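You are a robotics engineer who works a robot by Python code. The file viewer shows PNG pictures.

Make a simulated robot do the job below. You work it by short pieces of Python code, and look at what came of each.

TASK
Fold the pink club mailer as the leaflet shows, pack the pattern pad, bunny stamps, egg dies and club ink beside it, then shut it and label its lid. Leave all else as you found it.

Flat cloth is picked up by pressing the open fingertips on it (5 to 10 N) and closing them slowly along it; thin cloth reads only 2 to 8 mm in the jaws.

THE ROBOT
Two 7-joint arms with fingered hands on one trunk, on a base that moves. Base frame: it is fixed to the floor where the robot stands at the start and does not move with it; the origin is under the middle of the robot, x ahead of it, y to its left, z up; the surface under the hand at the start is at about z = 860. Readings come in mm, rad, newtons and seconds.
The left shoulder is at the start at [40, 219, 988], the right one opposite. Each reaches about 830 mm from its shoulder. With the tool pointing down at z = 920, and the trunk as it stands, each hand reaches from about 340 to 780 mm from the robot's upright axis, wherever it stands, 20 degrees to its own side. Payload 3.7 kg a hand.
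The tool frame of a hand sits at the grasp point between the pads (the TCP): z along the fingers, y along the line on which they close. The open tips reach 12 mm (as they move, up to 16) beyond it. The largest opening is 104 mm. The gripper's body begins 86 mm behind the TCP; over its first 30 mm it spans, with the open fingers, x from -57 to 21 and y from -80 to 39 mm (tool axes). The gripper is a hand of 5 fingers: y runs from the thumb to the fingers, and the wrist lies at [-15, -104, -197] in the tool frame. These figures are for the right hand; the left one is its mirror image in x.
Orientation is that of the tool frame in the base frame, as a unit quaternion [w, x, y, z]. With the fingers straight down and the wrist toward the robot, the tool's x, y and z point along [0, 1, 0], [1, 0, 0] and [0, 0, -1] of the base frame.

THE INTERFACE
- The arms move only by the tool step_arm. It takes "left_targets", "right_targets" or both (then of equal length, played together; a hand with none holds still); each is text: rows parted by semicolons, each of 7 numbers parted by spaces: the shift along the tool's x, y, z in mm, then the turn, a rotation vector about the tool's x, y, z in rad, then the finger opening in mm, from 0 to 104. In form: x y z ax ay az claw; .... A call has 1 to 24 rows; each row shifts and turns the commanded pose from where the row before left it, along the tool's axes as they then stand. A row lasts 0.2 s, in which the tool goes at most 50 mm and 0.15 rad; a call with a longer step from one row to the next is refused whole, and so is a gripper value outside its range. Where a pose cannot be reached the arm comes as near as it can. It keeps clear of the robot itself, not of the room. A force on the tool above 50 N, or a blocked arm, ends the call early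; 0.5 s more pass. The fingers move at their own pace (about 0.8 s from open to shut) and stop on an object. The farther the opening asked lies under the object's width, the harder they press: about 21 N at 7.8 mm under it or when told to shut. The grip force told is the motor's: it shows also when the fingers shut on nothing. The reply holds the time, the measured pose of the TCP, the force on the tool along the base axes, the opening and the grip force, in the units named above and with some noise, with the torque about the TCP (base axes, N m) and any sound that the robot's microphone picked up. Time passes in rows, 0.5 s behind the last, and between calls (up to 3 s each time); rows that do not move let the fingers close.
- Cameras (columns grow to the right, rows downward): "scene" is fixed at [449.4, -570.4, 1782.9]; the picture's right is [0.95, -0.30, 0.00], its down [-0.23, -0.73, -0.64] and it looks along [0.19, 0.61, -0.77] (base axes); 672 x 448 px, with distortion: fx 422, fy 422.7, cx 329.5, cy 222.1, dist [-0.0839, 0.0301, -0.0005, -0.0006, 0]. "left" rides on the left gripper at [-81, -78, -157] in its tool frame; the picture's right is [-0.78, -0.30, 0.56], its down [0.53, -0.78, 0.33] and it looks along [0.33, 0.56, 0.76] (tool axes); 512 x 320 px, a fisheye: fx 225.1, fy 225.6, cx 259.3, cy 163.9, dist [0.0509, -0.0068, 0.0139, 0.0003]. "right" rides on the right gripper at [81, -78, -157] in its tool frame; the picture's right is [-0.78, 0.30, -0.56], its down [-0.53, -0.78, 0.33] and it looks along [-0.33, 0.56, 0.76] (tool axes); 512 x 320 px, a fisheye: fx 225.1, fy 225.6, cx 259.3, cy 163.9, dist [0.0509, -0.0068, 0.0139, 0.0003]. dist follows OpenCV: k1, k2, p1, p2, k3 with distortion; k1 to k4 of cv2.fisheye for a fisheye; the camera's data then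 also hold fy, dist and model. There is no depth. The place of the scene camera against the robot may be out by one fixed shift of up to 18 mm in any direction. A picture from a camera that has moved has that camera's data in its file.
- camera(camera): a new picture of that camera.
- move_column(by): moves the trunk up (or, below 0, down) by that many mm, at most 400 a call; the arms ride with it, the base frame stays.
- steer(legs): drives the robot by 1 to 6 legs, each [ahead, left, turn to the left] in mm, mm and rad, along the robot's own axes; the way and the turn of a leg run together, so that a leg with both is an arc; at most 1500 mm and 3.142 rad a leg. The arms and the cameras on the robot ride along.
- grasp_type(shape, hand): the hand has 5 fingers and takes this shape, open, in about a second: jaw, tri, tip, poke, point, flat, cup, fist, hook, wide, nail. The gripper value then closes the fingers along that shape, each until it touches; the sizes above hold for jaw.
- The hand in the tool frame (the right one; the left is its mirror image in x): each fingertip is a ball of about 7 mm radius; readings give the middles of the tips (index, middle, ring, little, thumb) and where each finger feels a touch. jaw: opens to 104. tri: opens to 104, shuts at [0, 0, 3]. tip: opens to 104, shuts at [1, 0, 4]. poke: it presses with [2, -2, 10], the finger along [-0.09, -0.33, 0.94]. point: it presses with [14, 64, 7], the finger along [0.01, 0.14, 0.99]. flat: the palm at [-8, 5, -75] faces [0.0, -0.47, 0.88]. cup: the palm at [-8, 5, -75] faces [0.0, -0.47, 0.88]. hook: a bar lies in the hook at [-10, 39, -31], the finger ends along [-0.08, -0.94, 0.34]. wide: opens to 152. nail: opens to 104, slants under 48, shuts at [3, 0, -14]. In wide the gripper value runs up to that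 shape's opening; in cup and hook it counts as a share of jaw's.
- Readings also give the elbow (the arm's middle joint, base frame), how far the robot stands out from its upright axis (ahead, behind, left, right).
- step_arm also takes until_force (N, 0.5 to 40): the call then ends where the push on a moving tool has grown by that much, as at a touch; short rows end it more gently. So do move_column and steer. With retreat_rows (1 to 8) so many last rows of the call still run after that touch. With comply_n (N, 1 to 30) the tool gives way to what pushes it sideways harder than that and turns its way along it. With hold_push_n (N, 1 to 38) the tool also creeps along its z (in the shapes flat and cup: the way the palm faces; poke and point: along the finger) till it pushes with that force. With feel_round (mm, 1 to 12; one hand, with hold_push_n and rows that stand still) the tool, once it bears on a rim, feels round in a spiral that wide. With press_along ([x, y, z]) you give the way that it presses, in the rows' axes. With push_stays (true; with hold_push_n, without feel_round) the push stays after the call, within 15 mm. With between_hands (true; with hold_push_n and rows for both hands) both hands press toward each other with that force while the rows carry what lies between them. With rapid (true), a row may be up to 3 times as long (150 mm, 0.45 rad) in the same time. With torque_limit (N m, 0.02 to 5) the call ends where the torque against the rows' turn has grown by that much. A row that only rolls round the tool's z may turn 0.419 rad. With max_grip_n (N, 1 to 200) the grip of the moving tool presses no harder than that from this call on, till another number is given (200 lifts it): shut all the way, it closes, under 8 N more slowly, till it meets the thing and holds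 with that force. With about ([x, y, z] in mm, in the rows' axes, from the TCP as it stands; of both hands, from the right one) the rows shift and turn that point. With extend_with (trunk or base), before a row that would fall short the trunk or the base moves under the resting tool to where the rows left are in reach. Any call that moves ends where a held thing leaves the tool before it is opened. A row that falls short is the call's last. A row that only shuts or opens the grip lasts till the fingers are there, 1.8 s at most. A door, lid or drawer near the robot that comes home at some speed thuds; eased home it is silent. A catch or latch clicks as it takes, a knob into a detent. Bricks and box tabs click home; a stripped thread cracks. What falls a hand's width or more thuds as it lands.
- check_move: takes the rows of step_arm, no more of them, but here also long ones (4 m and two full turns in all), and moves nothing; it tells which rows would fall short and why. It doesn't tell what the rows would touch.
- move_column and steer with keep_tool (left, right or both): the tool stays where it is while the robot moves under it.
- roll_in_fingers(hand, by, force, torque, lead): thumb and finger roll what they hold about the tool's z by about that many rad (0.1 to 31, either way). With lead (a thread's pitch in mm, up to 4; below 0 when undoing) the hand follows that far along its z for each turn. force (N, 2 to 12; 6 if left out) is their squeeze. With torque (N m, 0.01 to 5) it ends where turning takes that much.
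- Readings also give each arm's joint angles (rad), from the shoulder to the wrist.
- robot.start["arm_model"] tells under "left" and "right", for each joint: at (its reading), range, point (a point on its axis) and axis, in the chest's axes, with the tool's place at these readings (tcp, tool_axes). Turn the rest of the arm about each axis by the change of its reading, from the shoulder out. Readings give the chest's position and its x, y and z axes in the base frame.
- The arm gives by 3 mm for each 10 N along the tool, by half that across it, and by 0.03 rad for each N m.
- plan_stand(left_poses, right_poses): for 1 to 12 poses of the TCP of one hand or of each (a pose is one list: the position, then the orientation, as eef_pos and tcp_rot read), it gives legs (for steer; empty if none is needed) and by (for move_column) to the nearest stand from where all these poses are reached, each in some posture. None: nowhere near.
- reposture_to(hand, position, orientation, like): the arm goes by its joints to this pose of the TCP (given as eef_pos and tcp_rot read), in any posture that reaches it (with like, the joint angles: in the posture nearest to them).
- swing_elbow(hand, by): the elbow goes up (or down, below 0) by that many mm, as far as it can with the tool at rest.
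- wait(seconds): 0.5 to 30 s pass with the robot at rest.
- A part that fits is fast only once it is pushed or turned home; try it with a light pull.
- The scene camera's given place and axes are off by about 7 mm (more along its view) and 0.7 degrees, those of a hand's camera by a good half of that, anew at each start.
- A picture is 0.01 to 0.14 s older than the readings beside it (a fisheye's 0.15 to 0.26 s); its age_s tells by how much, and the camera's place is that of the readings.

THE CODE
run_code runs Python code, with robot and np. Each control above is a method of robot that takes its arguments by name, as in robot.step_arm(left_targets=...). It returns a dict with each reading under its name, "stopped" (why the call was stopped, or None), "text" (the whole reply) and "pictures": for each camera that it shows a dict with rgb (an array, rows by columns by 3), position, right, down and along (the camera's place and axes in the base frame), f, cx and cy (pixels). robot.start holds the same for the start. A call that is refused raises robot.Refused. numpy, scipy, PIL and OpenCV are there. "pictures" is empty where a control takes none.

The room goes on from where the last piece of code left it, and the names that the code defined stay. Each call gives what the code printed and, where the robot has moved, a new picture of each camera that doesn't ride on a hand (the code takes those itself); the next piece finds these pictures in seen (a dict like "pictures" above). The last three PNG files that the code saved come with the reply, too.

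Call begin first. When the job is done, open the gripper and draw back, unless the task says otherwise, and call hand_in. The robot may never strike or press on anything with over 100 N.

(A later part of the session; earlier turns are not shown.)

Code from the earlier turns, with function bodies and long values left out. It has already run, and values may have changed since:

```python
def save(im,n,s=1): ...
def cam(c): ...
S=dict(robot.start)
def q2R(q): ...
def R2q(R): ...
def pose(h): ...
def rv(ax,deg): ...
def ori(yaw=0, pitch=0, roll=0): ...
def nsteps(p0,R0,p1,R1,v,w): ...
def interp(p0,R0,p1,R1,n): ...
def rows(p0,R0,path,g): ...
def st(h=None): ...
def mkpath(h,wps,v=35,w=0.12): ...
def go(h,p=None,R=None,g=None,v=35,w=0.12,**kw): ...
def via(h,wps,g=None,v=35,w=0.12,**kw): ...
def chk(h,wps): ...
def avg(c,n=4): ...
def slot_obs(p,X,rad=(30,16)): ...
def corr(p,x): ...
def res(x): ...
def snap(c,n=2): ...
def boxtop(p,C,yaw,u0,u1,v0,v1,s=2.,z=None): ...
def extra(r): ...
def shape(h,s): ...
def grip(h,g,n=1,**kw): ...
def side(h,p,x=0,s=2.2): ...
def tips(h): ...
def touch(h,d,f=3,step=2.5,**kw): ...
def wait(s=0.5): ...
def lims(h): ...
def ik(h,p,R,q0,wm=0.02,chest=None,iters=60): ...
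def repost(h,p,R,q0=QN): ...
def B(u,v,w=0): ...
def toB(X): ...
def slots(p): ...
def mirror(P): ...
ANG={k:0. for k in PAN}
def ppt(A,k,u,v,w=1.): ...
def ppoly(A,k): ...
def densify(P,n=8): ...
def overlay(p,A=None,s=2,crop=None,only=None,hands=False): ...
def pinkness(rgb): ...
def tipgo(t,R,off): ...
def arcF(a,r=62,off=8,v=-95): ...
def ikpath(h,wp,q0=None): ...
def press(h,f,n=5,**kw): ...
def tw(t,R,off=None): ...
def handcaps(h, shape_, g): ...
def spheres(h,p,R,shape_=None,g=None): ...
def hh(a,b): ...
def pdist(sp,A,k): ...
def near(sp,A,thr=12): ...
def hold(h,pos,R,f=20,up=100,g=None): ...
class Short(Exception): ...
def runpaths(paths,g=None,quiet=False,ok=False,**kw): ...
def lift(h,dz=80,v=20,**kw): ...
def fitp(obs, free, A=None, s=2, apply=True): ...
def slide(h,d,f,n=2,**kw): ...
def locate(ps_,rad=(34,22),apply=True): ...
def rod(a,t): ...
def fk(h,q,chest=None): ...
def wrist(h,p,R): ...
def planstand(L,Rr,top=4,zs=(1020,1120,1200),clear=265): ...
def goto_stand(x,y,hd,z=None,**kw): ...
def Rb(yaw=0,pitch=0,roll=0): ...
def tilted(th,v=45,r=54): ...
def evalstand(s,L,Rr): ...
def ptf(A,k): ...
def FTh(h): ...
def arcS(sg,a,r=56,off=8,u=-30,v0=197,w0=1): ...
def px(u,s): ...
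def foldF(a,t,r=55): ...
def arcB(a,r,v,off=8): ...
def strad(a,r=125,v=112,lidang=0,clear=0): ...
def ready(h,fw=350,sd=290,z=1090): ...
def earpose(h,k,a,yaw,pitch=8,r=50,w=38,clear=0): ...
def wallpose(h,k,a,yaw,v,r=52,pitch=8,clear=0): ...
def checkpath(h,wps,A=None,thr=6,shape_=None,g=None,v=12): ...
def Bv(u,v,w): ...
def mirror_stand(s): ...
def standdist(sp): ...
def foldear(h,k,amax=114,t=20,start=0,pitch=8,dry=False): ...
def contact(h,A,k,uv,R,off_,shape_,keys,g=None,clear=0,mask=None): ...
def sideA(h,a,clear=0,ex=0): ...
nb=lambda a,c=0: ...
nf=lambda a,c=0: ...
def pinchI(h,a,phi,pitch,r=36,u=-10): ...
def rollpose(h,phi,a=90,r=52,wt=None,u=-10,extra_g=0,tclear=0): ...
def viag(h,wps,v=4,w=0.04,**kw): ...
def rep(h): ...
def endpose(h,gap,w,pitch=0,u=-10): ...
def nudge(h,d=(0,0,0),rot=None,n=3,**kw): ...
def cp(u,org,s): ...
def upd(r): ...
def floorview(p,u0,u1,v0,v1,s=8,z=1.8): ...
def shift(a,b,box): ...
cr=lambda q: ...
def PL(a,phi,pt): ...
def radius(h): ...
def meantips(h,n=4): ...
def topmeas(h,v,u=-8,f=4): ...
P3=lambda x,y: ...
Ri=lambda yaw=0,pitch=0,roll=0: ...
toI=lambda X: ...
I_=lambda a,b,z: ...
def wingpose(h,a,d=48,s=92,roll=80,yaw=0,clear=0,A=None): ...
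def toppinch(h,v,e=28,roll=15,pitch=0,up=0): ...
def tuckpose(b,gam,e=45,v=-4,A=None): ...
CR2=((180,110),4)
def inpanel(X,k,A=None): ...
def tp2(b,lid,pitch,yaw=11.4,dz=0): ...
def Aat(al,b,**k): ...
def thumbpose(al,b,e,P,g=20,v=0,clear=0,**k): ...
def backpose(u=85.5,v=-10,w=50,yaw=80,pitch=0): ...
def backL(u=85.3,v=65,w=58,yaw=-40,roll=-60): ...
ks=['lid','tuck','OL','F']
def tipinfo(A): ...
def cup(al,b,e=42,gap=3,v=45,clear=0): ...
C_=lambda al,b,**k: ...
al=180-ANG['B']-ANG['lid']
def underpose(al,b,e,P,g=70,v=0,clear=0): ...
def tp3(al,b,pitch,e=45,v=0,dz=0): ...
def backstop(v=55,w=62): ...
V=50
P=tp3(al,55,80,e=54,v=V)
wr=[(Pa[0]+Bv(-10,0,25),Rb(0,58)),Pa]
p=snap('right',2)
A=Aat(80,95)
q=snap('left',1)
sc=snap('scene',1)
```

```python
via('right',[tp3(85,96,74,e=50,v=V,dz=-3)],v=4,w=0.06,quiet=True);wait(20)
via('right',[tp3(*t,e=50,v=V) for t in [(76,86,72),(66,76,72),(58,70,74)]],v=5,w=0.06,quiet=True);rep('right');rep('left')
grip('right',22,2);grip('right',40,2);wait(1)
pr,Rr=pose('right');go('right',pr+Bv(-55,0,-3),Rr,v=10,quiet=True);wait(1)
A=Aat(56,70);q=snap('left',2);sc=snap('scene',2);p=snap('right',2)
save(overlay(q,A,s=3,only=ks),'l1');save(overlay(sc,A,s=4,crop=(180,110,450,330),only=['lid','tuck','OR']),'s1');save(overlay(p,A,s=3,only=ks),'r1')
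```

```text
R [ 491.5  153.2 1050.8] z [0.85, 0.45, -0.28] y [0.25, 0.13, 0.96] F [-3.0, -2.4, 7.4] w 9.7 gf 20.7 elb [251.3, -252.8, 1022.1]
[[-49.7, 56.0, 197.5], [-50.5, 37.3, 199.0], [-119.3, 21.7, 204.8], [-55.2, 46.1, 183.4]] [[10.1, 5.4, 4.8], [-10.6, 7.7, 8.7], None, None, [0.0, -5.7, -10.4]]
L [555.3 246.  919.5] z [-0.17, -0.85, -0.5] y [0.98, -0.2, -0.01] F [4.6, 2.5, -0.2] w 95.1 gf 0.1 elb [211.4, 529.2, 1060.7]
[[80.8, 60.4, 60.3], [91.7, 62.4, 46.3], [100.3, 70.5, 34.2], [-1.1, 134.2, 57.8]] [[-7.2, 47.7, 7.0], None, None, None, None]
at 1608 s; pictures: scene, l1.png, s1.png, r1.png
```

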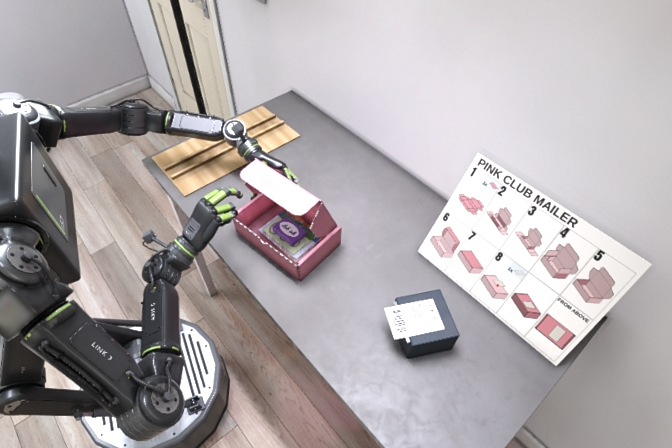

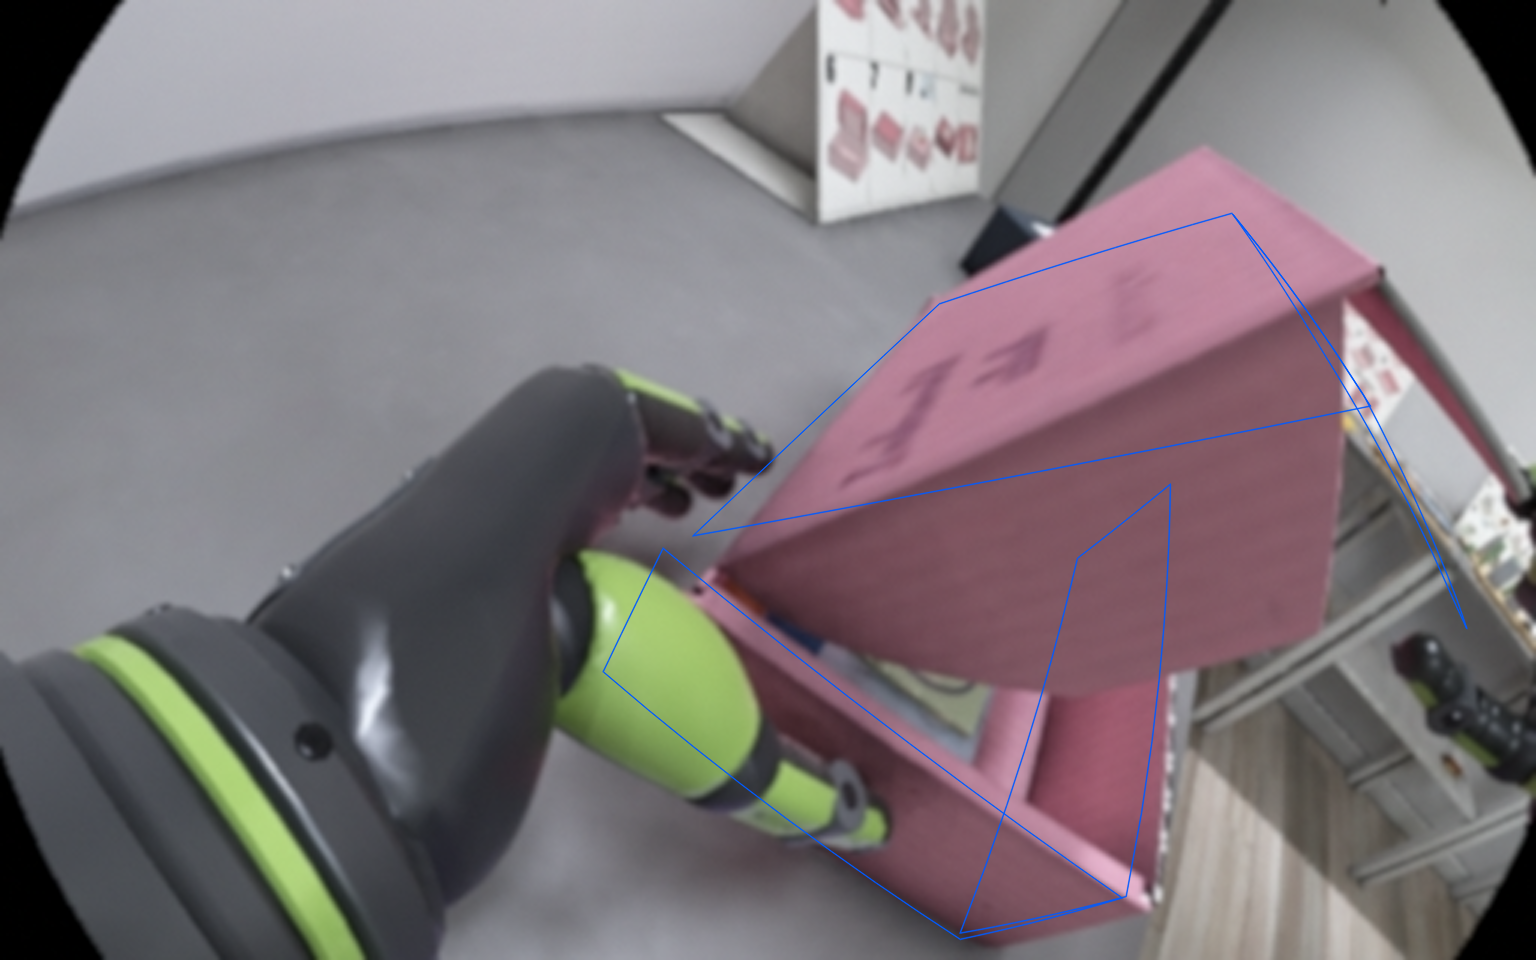

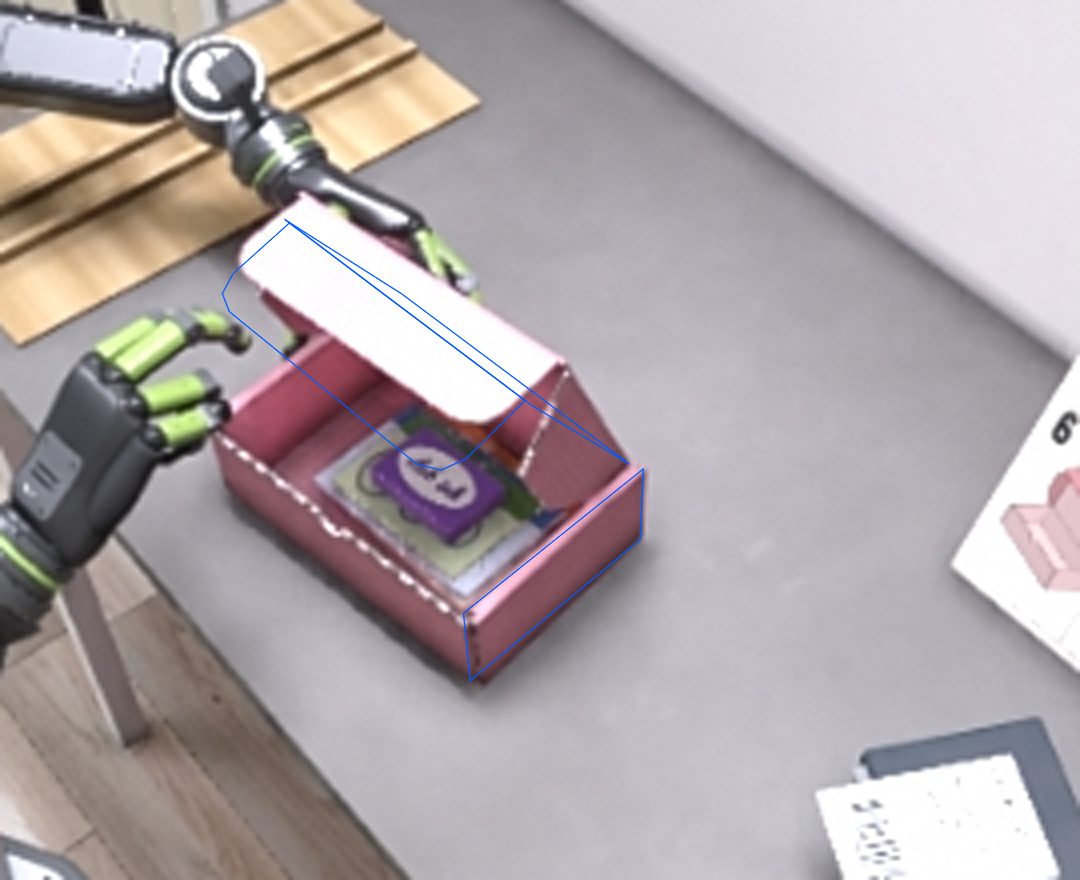

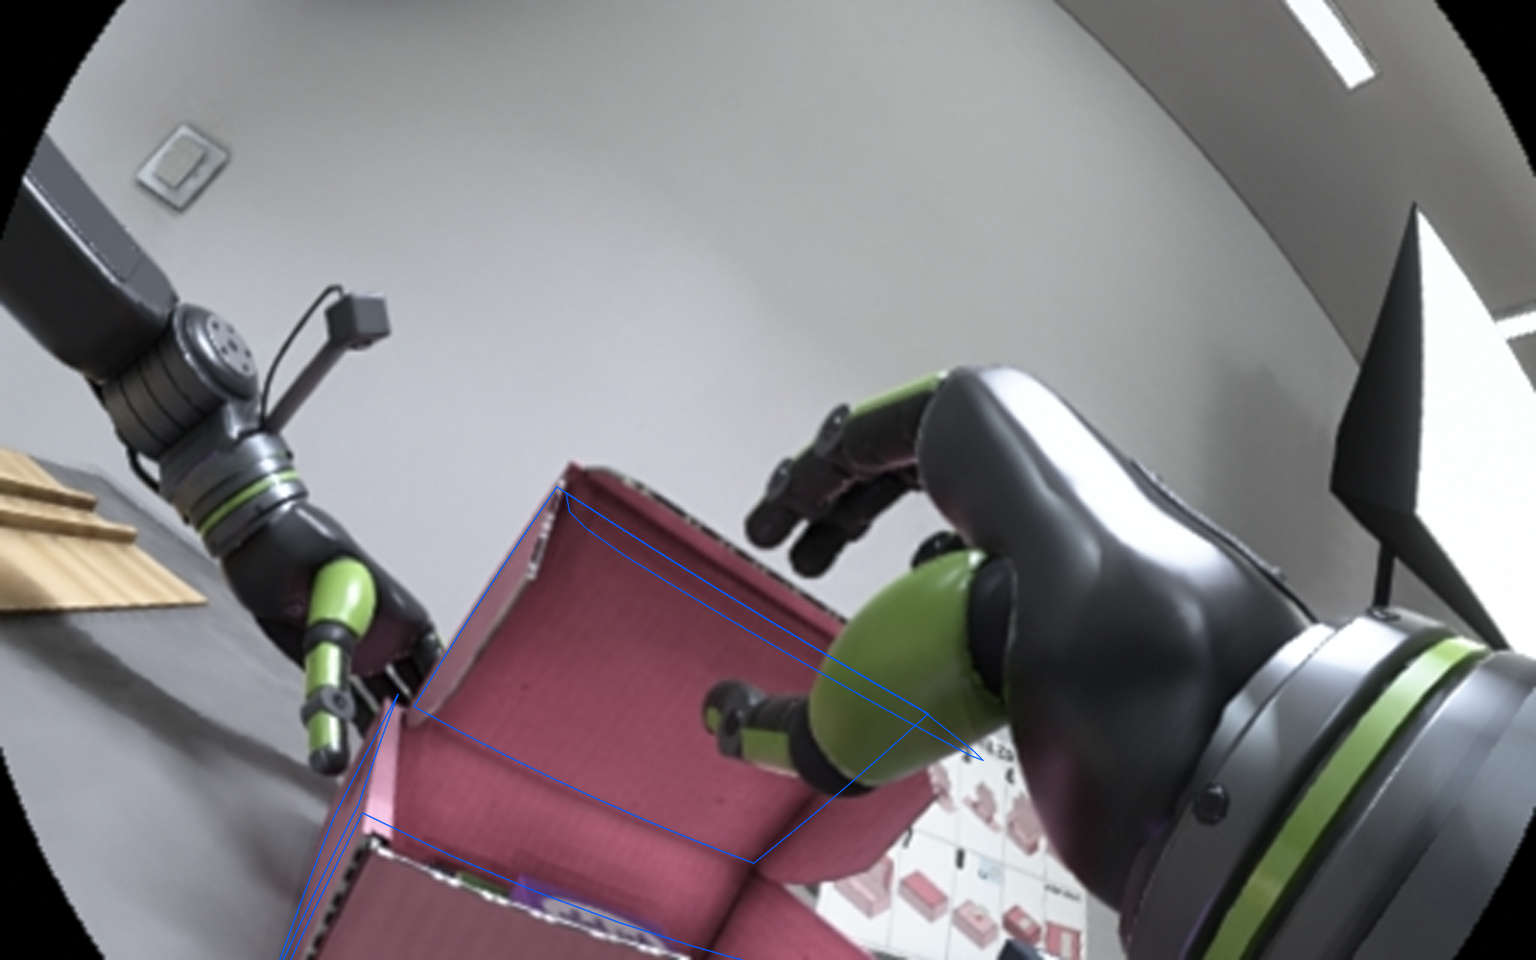

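```python
ANG.update(Aat(67,70))
fitp([(q,'lid',(299.5,109.5),(1378,275)),(q,'lid',(299.5,-109.5),(1205,150)),(q,'lid',(150.5,109.5),(716,571)),(q,'F',(-150.5,117.5),(1157,903)),(q,'OL',(-78,119.5),(995,944)),(q,'WL',(271,173),(1323,631)),
(p,'lid',(299.5,109.5),(572,465)),(p,'tuck',((367,85),(367,-85)),(740,549)),(p,'F',(-150.5,117.5),(375,843)),(p,'WL',(271,173),(531,578)),(p,'lid',(150.5,-109.5),(755,862)),
(sc,'lid',(299.5,-109.5),(562,363))+CR2,(sc,'WR',(271,-173),(522,476))+CR2,(sc,'OR',(-78,-119.5),(479,685))+CR2,(sc,'OR',(78,-194),(646,470))+CR2,(sc,'tuck',((367,85),(367,-85)),(350,348))+CR2],['x','y','yaw','F','B','lid','tuck','WR','WL'],s=3)
al=180-ANG['B']-ANG['lid'];print(al,tipinfo(ANG))
for al_,b in [(32,100),(30,102),(26,102),(22,101)]: print(al_,b,tipinfo(Aat(al_,b)))
G=56
def cup(al,b,e=48,gap=3,v=55,clear=0,Pmin=-12,shape_='tri'):
    A=Aat(al,b)
    for P in np.arange(Pmin,60,1.):
        p_,R_=thumbpose(al,b,e,P,g=G,v=v,clear=clear);sp=spheres('right',p_,R_,shape_,G);m=(sp[2][:,1]>15)&(sp[2][:,2]>-25);spf=(sp[0][m],sp[1][m],sp[2][m])
        if min(pdist(spf,A,k)[0] for k in('lid','tuck'))>=gap and (inpanel(spf[0],'lid',A)[:,2].max()<0 or min(pdist(spf,A,k)[0] for k in('lid','tuck'))>=gap and inpanel(spf[0],'tuck',A)[:,2].max()<0): return p_,R_,P
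CS=[(al,70),(60,76),(50,82),(42,87),(36,93),(33,98),(31,103),(27,103),(23,102)]
for t in CS:
    c=cup(*t,gap=1);sp=spheres('right',c[0],c[1],'tri',G);print(t,c[2],toB(c[0]).round(),near(sp,Aat(*t)),inpanel(c[0]+c[1]@[8,G/2+7,3.8],'lid',Aat(*t)).round())
```

```text
{'x': 556.3, 'y': 133.5, 'yaw': 31.4, 'F': 86.6, 'B': 90.6, 'lid': 21.8, 'tuck': 71.8, 'WR': 81.0, 'WL': 92.0} res [-1.0, 1.0, 0.1, -0.1, 2.6, 0.1, 1.1, -0.8, -0.9, -0.4, -1.5, -0.8, -0.6, -1.1, -0.1, 0.1, -0.6, -0.8, -1.3, -1.7, -0.1, 0.2, -0.0, -0.2, 0.3, -1.1, 0.3, -1.9, -0.8, 0.4]
67.57174230209179 (array([-47.9, 207.3]), array([-81.3,  74.4]))
32 100 (array([-75.4,  90.9]), array([-81.3,  74.4]))
30 102 (array([-73.6,  84.8]), array([-81.3,  74.4]))
26 102 (array([-74. ,  74.3]), array([-81.3,  74.4]))
22 101 (array([-74.8,  64.1]), array([-81.3,  74.4]))
(np.float64(67.57174230209179), 70) -12.0 [  7.  55. 213.] lid 7@[-11, 35, 4]; tuck -1@[0, -36, 3] | low 195 [282.  63. -14.]
(60, 76) -9.0 [-11.  55. 195.] lid 2@[6, 35, 4]; tuck -1@[0, -36, 3] | low 179 [273.  63.  -8.]
(50, 82) 3.0 [-29.  55. 174.] lid 2@[6, 35, 4]; tuck -1@[0, -36, 3] | low 162 [270.  63.  -8.]
(42, 87) 12.0 [-39.  55. 156.] lid 1@[-11, 35, 4]; tuck -1@[0, -36, 3] | low 138 [267.  63.  -8.]
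(36, 93) 19.0 [-44.  55. 140.] lid 0@[-28, 6, -30]; tuck -1@[0, -36, 3] | low 119 [263.  63.  -8.]
(33, 98) 23.0 [-44.  55. 132.] lid -3@[-28, 6, -30]; tuck -3@[-28, 6, -30] | low 108 [260.  63.  -8.]
(31, 103) 24.0 [-42.  55. 125.] lid -4@[-28, 6, -30]; tuck -4@[-28, 6, -30] | low 101 [255.  63.  -8.]
(27, 103) 28.0 [-45.  55. 117.] lid -4@[-28, 6, -30]; tuck -4@[-28, 6, -30] | low 90 [255.  63.  -8.]
(23, 102) 32.0 [-49.  55. 108.] F 5@[0, -36, 3]; lid -5@[-28, 6, -30]; tuck -5@[-28, 6, -30] | low 80 [256.  63.  -8.]
at 1608 s; pictures: none, as the robot has not moved
```

```python
backstop(v=60,w=62)
G=50
C_=lambda al,b,**k: cup(al,b,e=45,gap=1,v=56,shape_='jaw',**k)[:2]
for t in CS:
    c=cup(*t,e=45,gap=1,shape_='jaw');sp=spheres('right',c[0],c[1],'jaw',G);print(t,c[2],toB(c[0]).round(),near(sp,Aat(*t)),inpanel(c[0]+c[1]@[6,G/2+7,3.8],'lid',Aat(*t)).round())
C0=C_(al,72);wr=[(B(-125,56,240),Rb(0,45)),(B(-50,56,275),Rb(0,10)),(C0[0]+[0,0,35],C0[1])]
checkpath('right',wr,shape_='jaw',g=50);ikpath('right',wr+[C_(*t) for t in CS[2::2]])
```

```text
L [540.9 244.1 921.3] z [-0.13, -0.86, -0.49] y [0.99, -0.15, 0.01] F [0.7, 1.3, -0.2] w 97.8 gf 0.1 elb [194.3, 547.8, 1057.9]
[[86.2, 60.5, 63.8], [90.8, 66.1, 48.8], [99.5, 74.0, 36.6], [-1.6, 138.7, 58.9]] [[-8.0, 53.5, 6.0], None, None, None, None]
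87.0
(np.float64(67.57174230209179), 70) -12.0 [  7.  55. 214.] lid 5@[6, 32, 4]; tuck -1@[0, -33, 3] | low 197 [285.  61. -12.]
(60, 76) -7.0 [-11.  55. 197.] lid 1@[-11, 32, 4]; tuck -1@[0, -33, 3] | low 183 [278.  61.  -8.]
(50, 82) 5.0 [-29.  55. 177.] lid 1@[-11, 32, 4]; tuck -1@[0, -33, 3] | low 164 [275.  61.  -8.]
(42, 87) 15.0 [-41.  55. 159.] lid 1@[6, 32, 4]; tuck -1@[0, -33, 3] | low 140 [273.  61.  -8.]
(36, 93) 22.0 [-46.  55. 143.] lid 1@[6, 32, 4]; tuck -1@[0, -33, 3] | low 121 [270.  61.  -8.]
(33, 98) 26.0 [-46.  55. 135.] lid 1@[-11, 32, 4]; tuck -1@[0, -33, 3] | low 111 [267.  61.  -8.]
(31, 103) 28.0 [-45.  55. 129.] lid 2@[-11, 32, 4]; tuck -1@[0, -33, 3] | low 103 [263.  61.  -8.]
(27, 103) 32.0 [-49.  55. 120.] lid 2@[-11, 32, 4]; tuck -1@[0, -33, 3] | low 93 [263.  61.  -8.]
(23, 102) 36.0 [-52.  55. 111.] F 8@[0, -33, 3]; lid 1@[6, 32, 4]; tuck -1@[0, -33, 3] | low 83 [263.  61.  -8.]
  path: hands 144.3 {}
[ 420.4  116.3 1101.5] [0.65, 0.76, -0.86, 2.51, -0.0, -1.24, 0.97] err 38.2 0.09 m 0.0 [ 247.6 -269.1 1030.7]
[ 484.4  155.3 1136.5] [1.69, 0.62, -1.37, 2.01, 1.08, -1.33, 1.03] err 0.0 0.0 m 0.5 [ 352.4 -214.8 1250. ]
[ 532.6  184.6 1108.7] [1.73, 0.32, -1.46, 1.4, 1.42, -1.42, 0.68] err 0.0 0.0 m 0.59 [ 375.4 -124.9 1265.9]
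[ 502.   166.  1038.3] [1.47, 0.56, -1.41, 1.91, 0.92, -1.27, 0.99] err 0.0 0.0 m 0.6 [ 360.6 -197.4 1188.1]
[ 487.9  157.4 1004.7] [1.01, 0.64, -1.18, 2.15, 0.36, -1.23, 1.01] err 0.0 0.0 m 0.36 [ 314.9 -227.5 1080. ]
[488.7 157.9 990. ] [0.76, 0.61, -1.02, 2.17, 0.16, -1.15, 0.9] err 0.0 0.0 m 0.34 [ 278.2 -223.5 1023.9]
[482.6 154.2 972.9] [0.48, 0.57, -0.88, 2.18, -0.07, -0.98, 0.83] err 0.0 0.0 m 0.33 [ 222.8 -223.2  975.7]
at 1613 s; pictures: scene
```

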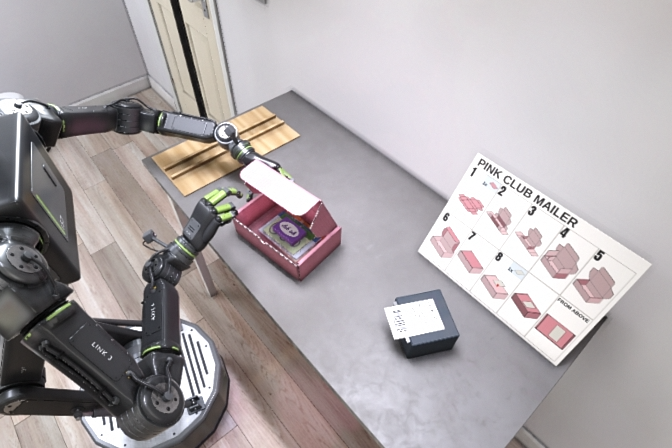

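```python
shape('right','jaw');grip('right',G,2)
wr=[(B(-85,56,275),Rb(0,72)),(B(-20,56,295),Rb(0,40)),(B(0,56,280),Rb(0,5)),(C0[0]+[0,0,30],C0[1])]
checkpath('right',wr,shape_='jaw',g=50);chk('right',wr);ikpath('right',wr)
```

```text
path: hands 140.6 {}
every row is in reach
right fingertips at the last pose, as now bent (base frame): [[555.0, 205.0, 1094.0], [563.0, 190.0, 1094.0], [574.0, 176.0, 1098.0], [585.0, 165.0, 1109.0], [504.0, 166.0, 1108.0]]
[ 454.6  137.1 1136.5] [0.36, 0.62, -0.76, 2.4, -0.7, -0.71, 1.18] err 0.0 0.0 m 0.11 [ 193.1 -240.6  968.6]
[ 510.1  170.9 1156.5] [1.17, 0.61, -1.02, 2.21, 0.34, -1.25, 1.0] err 0.0 0.0 m 0.3 [ 337.4 -216.1 1117.5]
[ 527.1  181.3 1141.5] [1.72, 0.48, -1.39, 1.72, 1.18, -1.31, 0.87] err 0.0 0.0 m 0.69 [ 366.7 -172.4 1259.4]
[ 532.6  184.6 1103.7] [1.72, 0.33, -1.46, 1.41, 1.41, -1.41, 0.69] err 0.0 0.0 m 0.59 [ 375.8 -125.5 1262.9]
at 1616 s; pictures: scene
```

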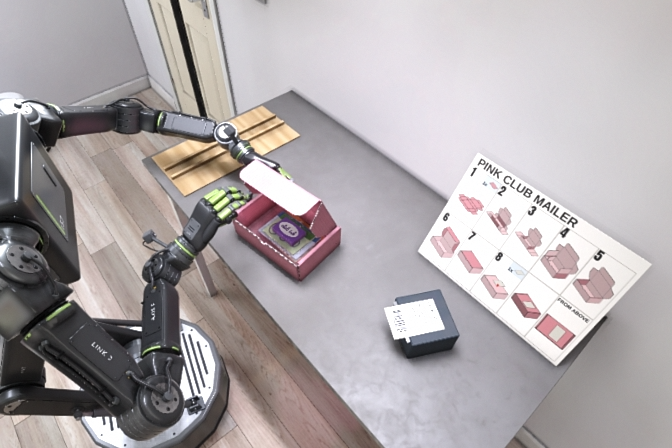

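```python
via('right',wr,v=20,w=0.1,quiet=True)
via('right',[C0],v=8,quiet=True);rep('right')
via('right',[C_(*t) for t in [(60,76),(50,82),(42,87),(37,93),(34,99),(32,105)]],v=6,w=0.06,quiet=True);rep('right');rep('left')
q=snap('left',1);p=snap('right',1);sc=snap('scene',1)
A=Aat(32,102)
save(overlay(q,A,s=3,only=ks),'l1');save(overlay(p,A,s=3,only=ks),'r1');save(overlay(sc,A,s=5,crop=(220,150,380,300),only=['lid','tuck','OR']),'s1')
```

```text
R [ 536.2  185.4 1072.8] z [-0.18, -0.1, -0.98] y [0.83, 0.51, -0.2] F [1.4, 0.4, 0.5] w 50.2 gf 0.0 elb [377.4, -123.0, 1211.6]
[[40.3, 60.7, 201.2], [40.4, 44.6, 201.5], [42.2, 27.1, 204.5], [-22.9, 54.5, 215.3]] [None, None, None, None, [0.6, -30.5, 9.7]]
R [489.7 155.8 991.8] z [0.38, 0.22, -0.9] y [0.77, 0.47, 0.43] F [-3.1, -1.6, 1.8] w 50.8 gf 0.1 elb [315.2, -244.9, 1106.0]
[[-14.9, 59.4, 140.8], [-15.1, 43.3, 141.3], [-15.8, 25.8, 144.8], [-74.5, 53.5, 111.1]] [None, None, None, None, [-0.1, -30.9, 8.5]]
L [541.3 246.4 919.8] z [-0.13, -0.86, -0.49] y [0.99, -0.15, 0.01] F [0.6, 1.3, 0.4] w 97.8 gf 0.1 elb [193.9, 549.7, 1058.9]
[[87.6, 62.7, 62.9], [92.4, 68.0, 47.2], [101.0, 75.9, 35.1], [0.5, 141.2, 58.0]] [[-8.4, 54.1, 6.8], None, None, None, None]
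at 1628 s; pictures: scene, l1.png, r1.png, s1.png
```

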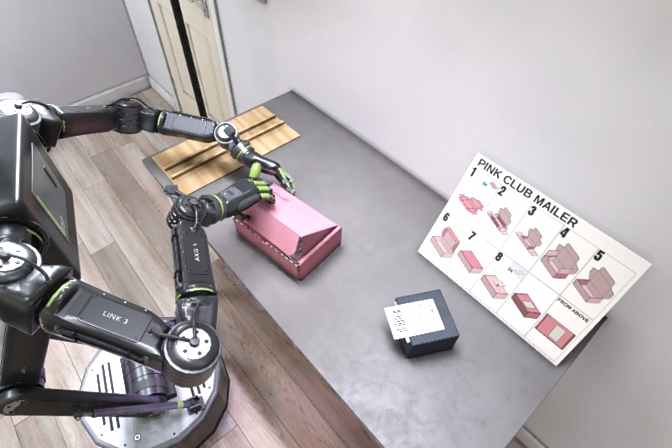

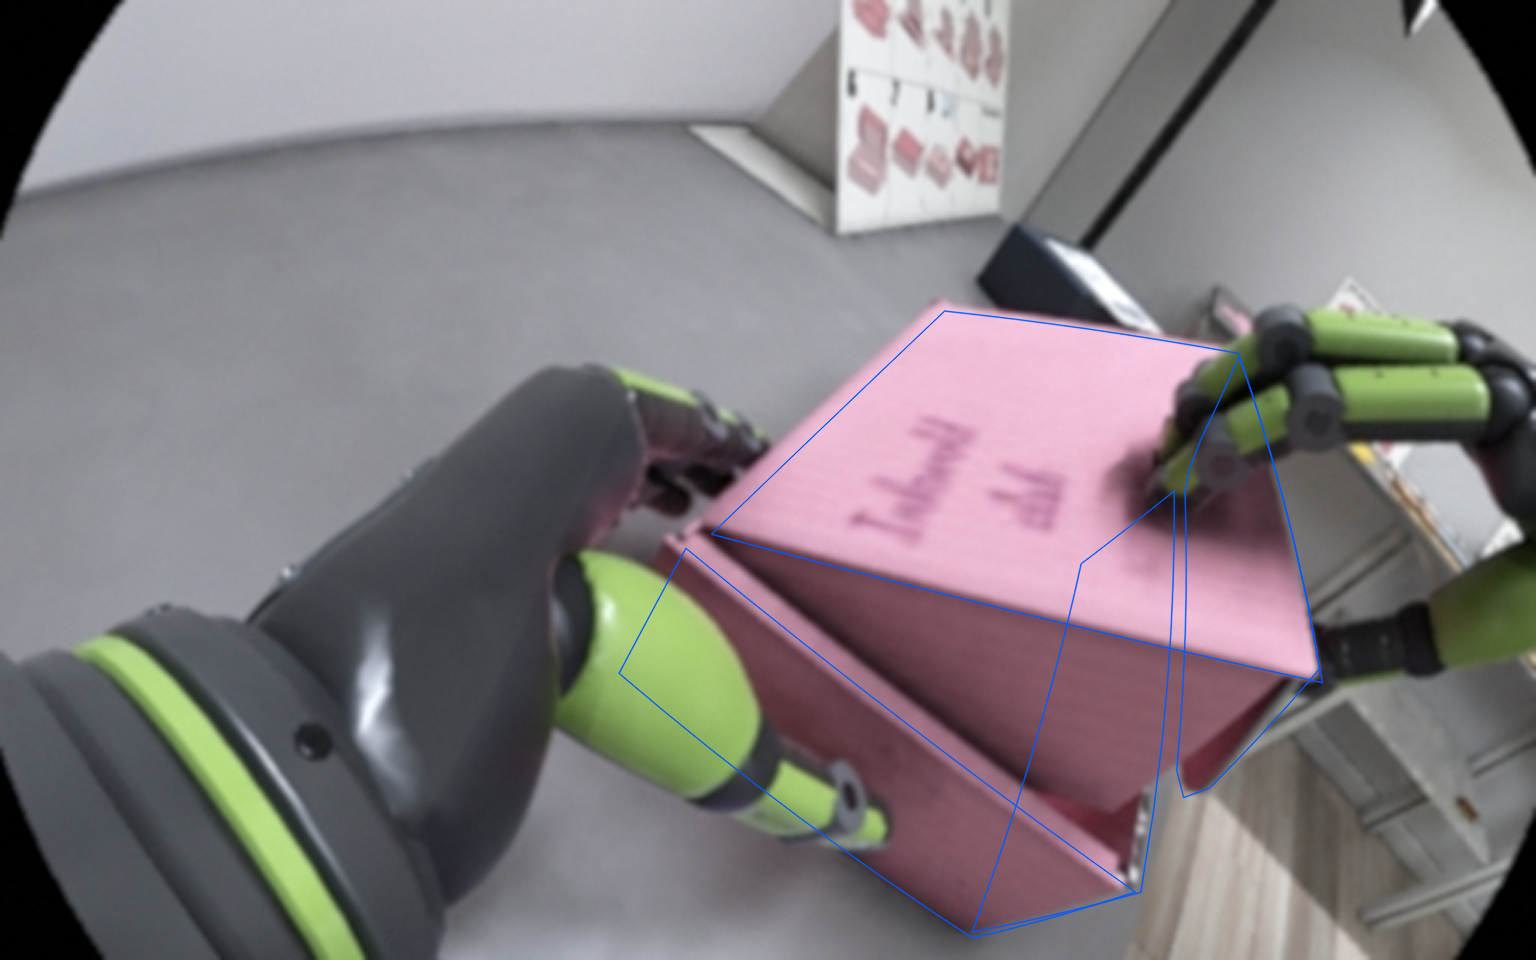

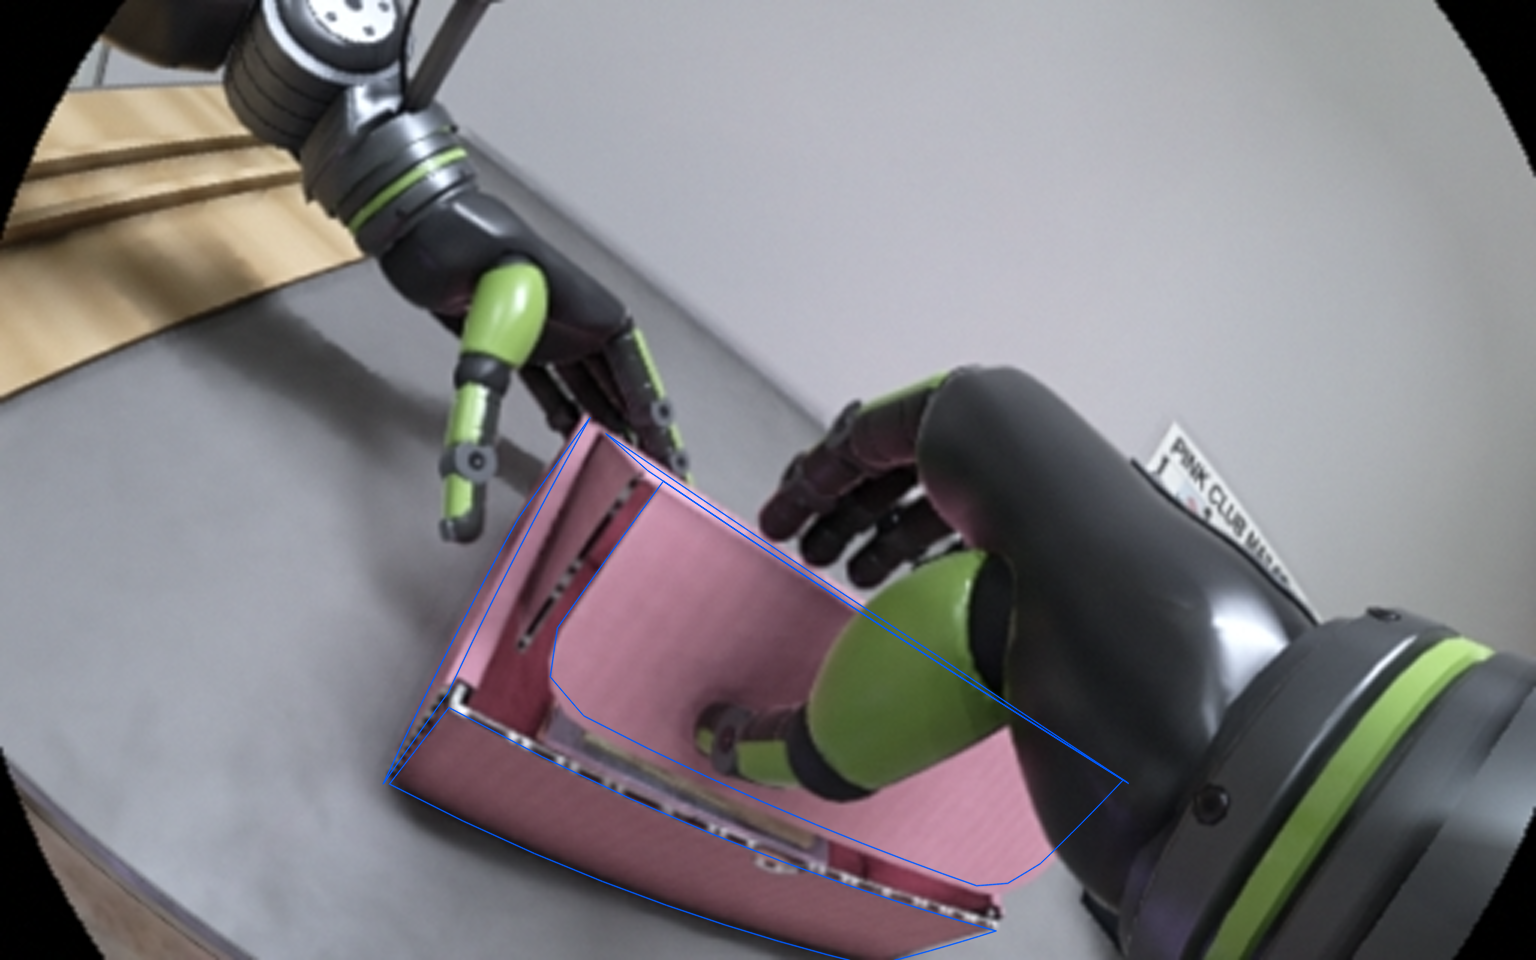

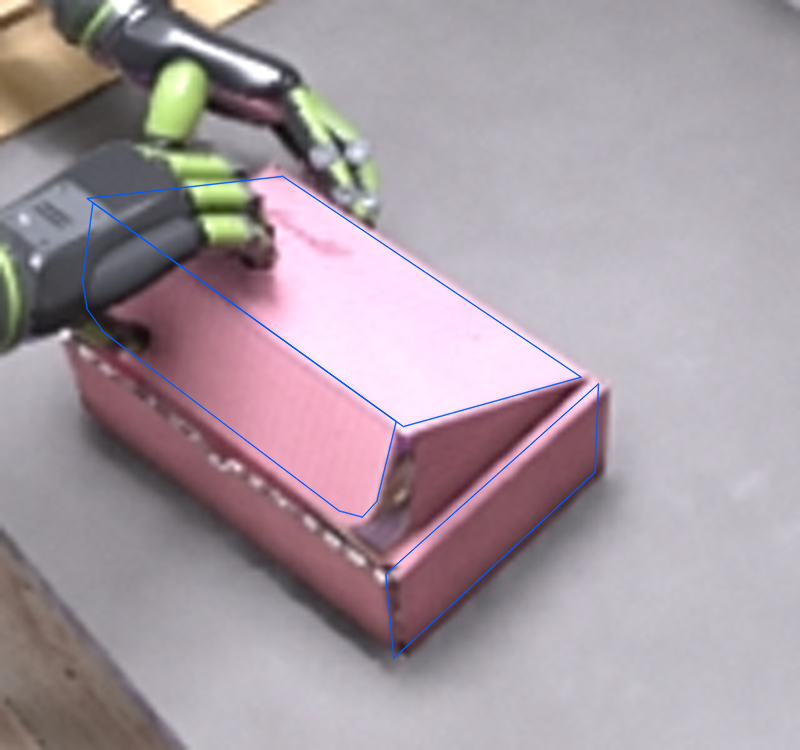

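```python
def lidpose(al,P,s=116,v=56,g=G):
    A=Aat(al,90);R=Rb(0,P);Rk,tk=ptf(A,'lid');n=Bv(*(Rk@[0,0,-1.]))
    return ppt(A,'lid',150.5+s,v)+n*8.2-R@np.array([0,g/2+7.2,3.8]),R
for t in [(21,34),(17,26),(12,19),(6,13),(1,9)]:
    print(t,near(spheres('right',*lidpose(*t),'jaw',G),Aat(t[0],96),thr=14))
via('right',[C_(*t) for t in [(27,105),(22,104)]],v=5,w=0.06,quiet=True);rep('right')
p=snap('right',1)
via('right',[lidpose(*t) for t in [(19,31),(15,24),(11,18)]],v=5,w=0.06,quiet=True);rep('right')
p2=snap('right',1);sc=snap('scene',1)
save(np.vstack([p['rgb'][110:320,90:400],p2['rgb'][110:320,90:400]]),'r1',3);save(overlay(sc,Aat(11,96),s=5,crop=(220,150,380,300),only=['lid','OR']),'s1')
```

```text
(21, 34) F 6@[0, -33, 3]; lid 0@[6, 32, 4]; tuck 1@[0, -33, 3] | low 81
(17, 26) F 9@[0, -33, 3]; lid 0@[-11, 32, 4]; tuck 10@[0, -33, 3] | low 81
(12, 19) F 12@[0, -33, 3]; lid 0@[6, 32, 4] | low 79
(6, 13) F 13@[0, -33, 3]; lid 0@[6, 32, 4] | low 74
(1, 9) lid 0@[6, 32, 4] | low 68
R [482.8 155.3 971.5] z [0.52, 0.32, -0.8] y [0.68, 0.42, 0.6] F [-1.1, -1.9, 1.3] w 50.3 gf 0.0 elb [283.1, -253.5, 1067.4]
[[-23.8, 62.8, 126.3], [-24.0, 46.7, 126.7], [-25.2, 29.2, 130.0], [-75.9, 57.0, 88.2]] [None, None, None, None, [0.6, -29.1, 8.6]]
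R [469.1 147.3 960.4] z [0.27, 0.17, -0.95] y [0.81, 0.49, 0.31] F [1.4, 0.5, 2.3] w 49.5 gf 0.0 elb [315.8, -245.5, 1107.6]
[[-35.8, 63.0, 105.4], [-35.9, 46.9, 105.8], [-36.0, 29.4, 109.2], [-97.5, 57.4, 86.2]] [None, [-13.2, 30.9, 11.9], None, None, None]
at 1631 s; pictures: scene, r1.png, s1.png
```

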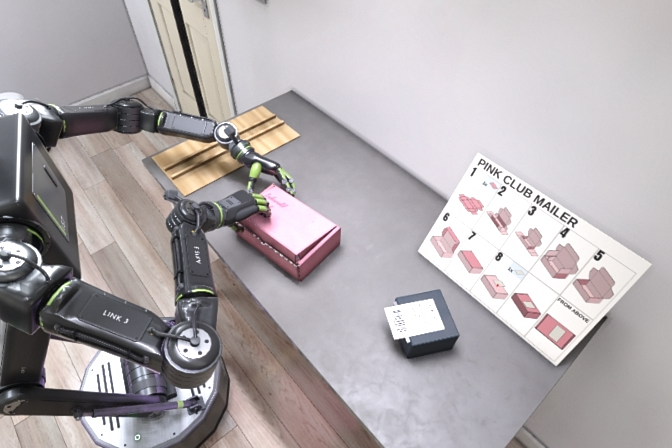

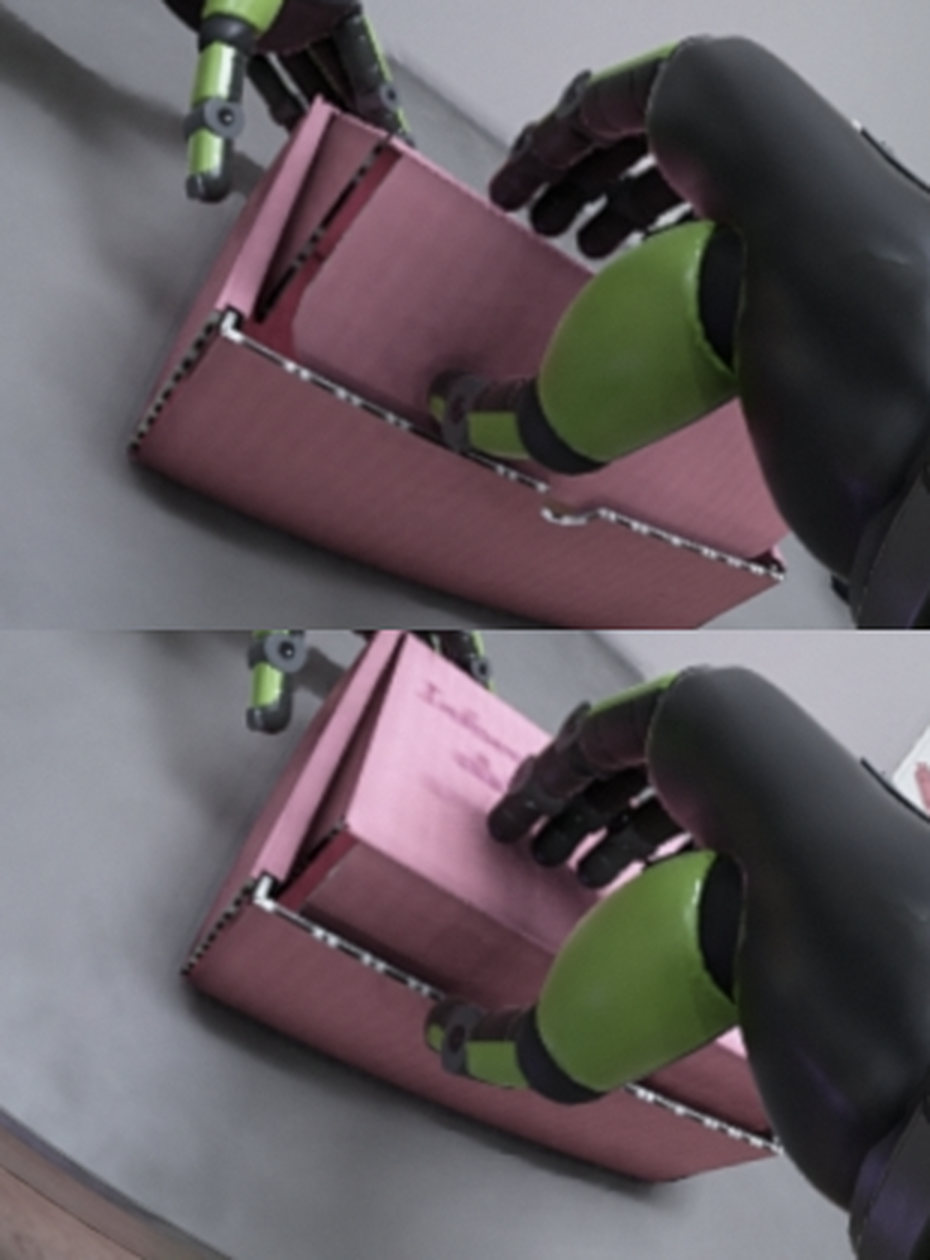

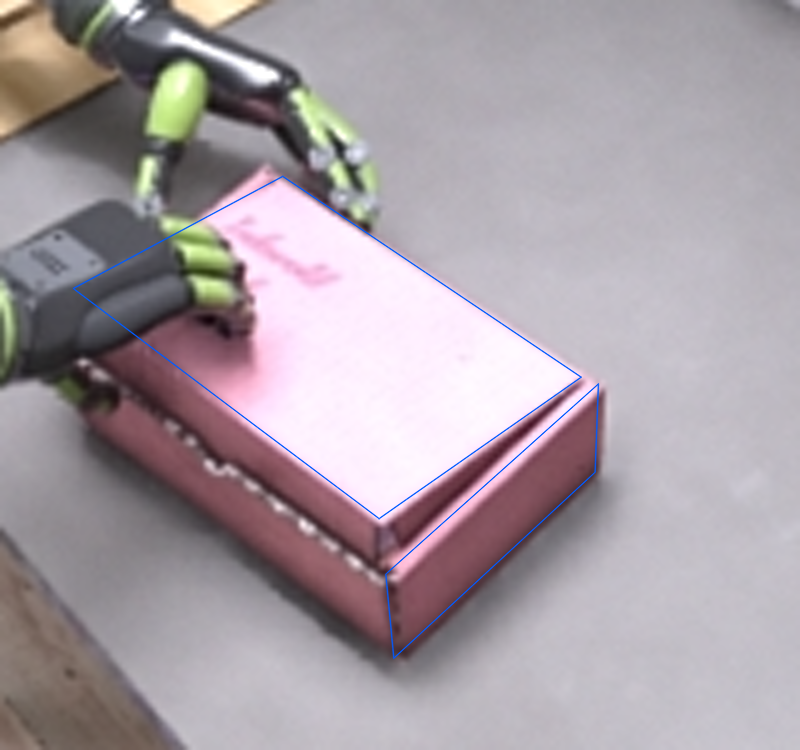

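```python
via('right',[lidpose(*t) for t in [(6,13),(2,9)]],v=4,w=0.06,quiet=True);rep('right')
r=touch('right',[0,0,-12],f=4,step=1.0);rep('right');rep('left')
p2=snap('right',2);sc=snap('scene',2);q=snap('left',2)
save(p2['rgb'],'r1',3);save(sc['rgb'][150:300,220:380],'s1',5);save(q['rgb'],'l1',3)
```

```text
R [464.5 143.9 946.6] z [0.13, 0.08, -0.99] y [0.84, 0.51, 0.15] F [0.0, 1.0, 1.6] w 49.4 gf 0.1 elb [324.6, -229.3, 1114.7]
[[-40.9, 62.4, 86.2], [-42.0, 45.0, 85.9], [-40.5, 28.8, 90.2], [-104.9, 56.9, 77.7]] [None, [-8.3, 29.1, 11.9], None, None, None]
  (touch: stopped in row 10 (rig)
R [466.9 142.8 939.7] z [0.14, 0.08, -0.99] y [0.85, 0.51, 0.16] F [-0.5, -0.2, 2.4] w 49.7 gf 0.1 elb [323.6, -230.0, 1110.5]
R [466.9 142.8 939.7] z [0.14, 0.08, -0.99] y [0.85, 0.51, 0.16] F [-0.5, -0.2, 2.4] w 49.7 gf 0.1 elb [323.6, -230.0, 1110.5]
[[-39.4, 60.1, 79.6], [-38.5, 43.6, 79.0], [-39.2, 26.5, 83.7], [-103.3, 54.8, 70.5]] [None, [-9.1, 30.6, 12.3], None, None, None]
L [541.9 244.3 919.7] z [-0.13, -0.86, -0.49] y [0.99, -0.15, 0.0] F [0.2, -0.1, 0.5] w 96.0 gf 0.1 elb [194.5, 547.1, 1057.9]
[[87.4, 60.1, 62.1], [91.7, 65.8, 46.9], [100.3, 73.8, 34.7], [-0.0, 139.2, 58.1]] None
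at 1635 s; pictures: scene, r1.png, s1.png, l1.png
```

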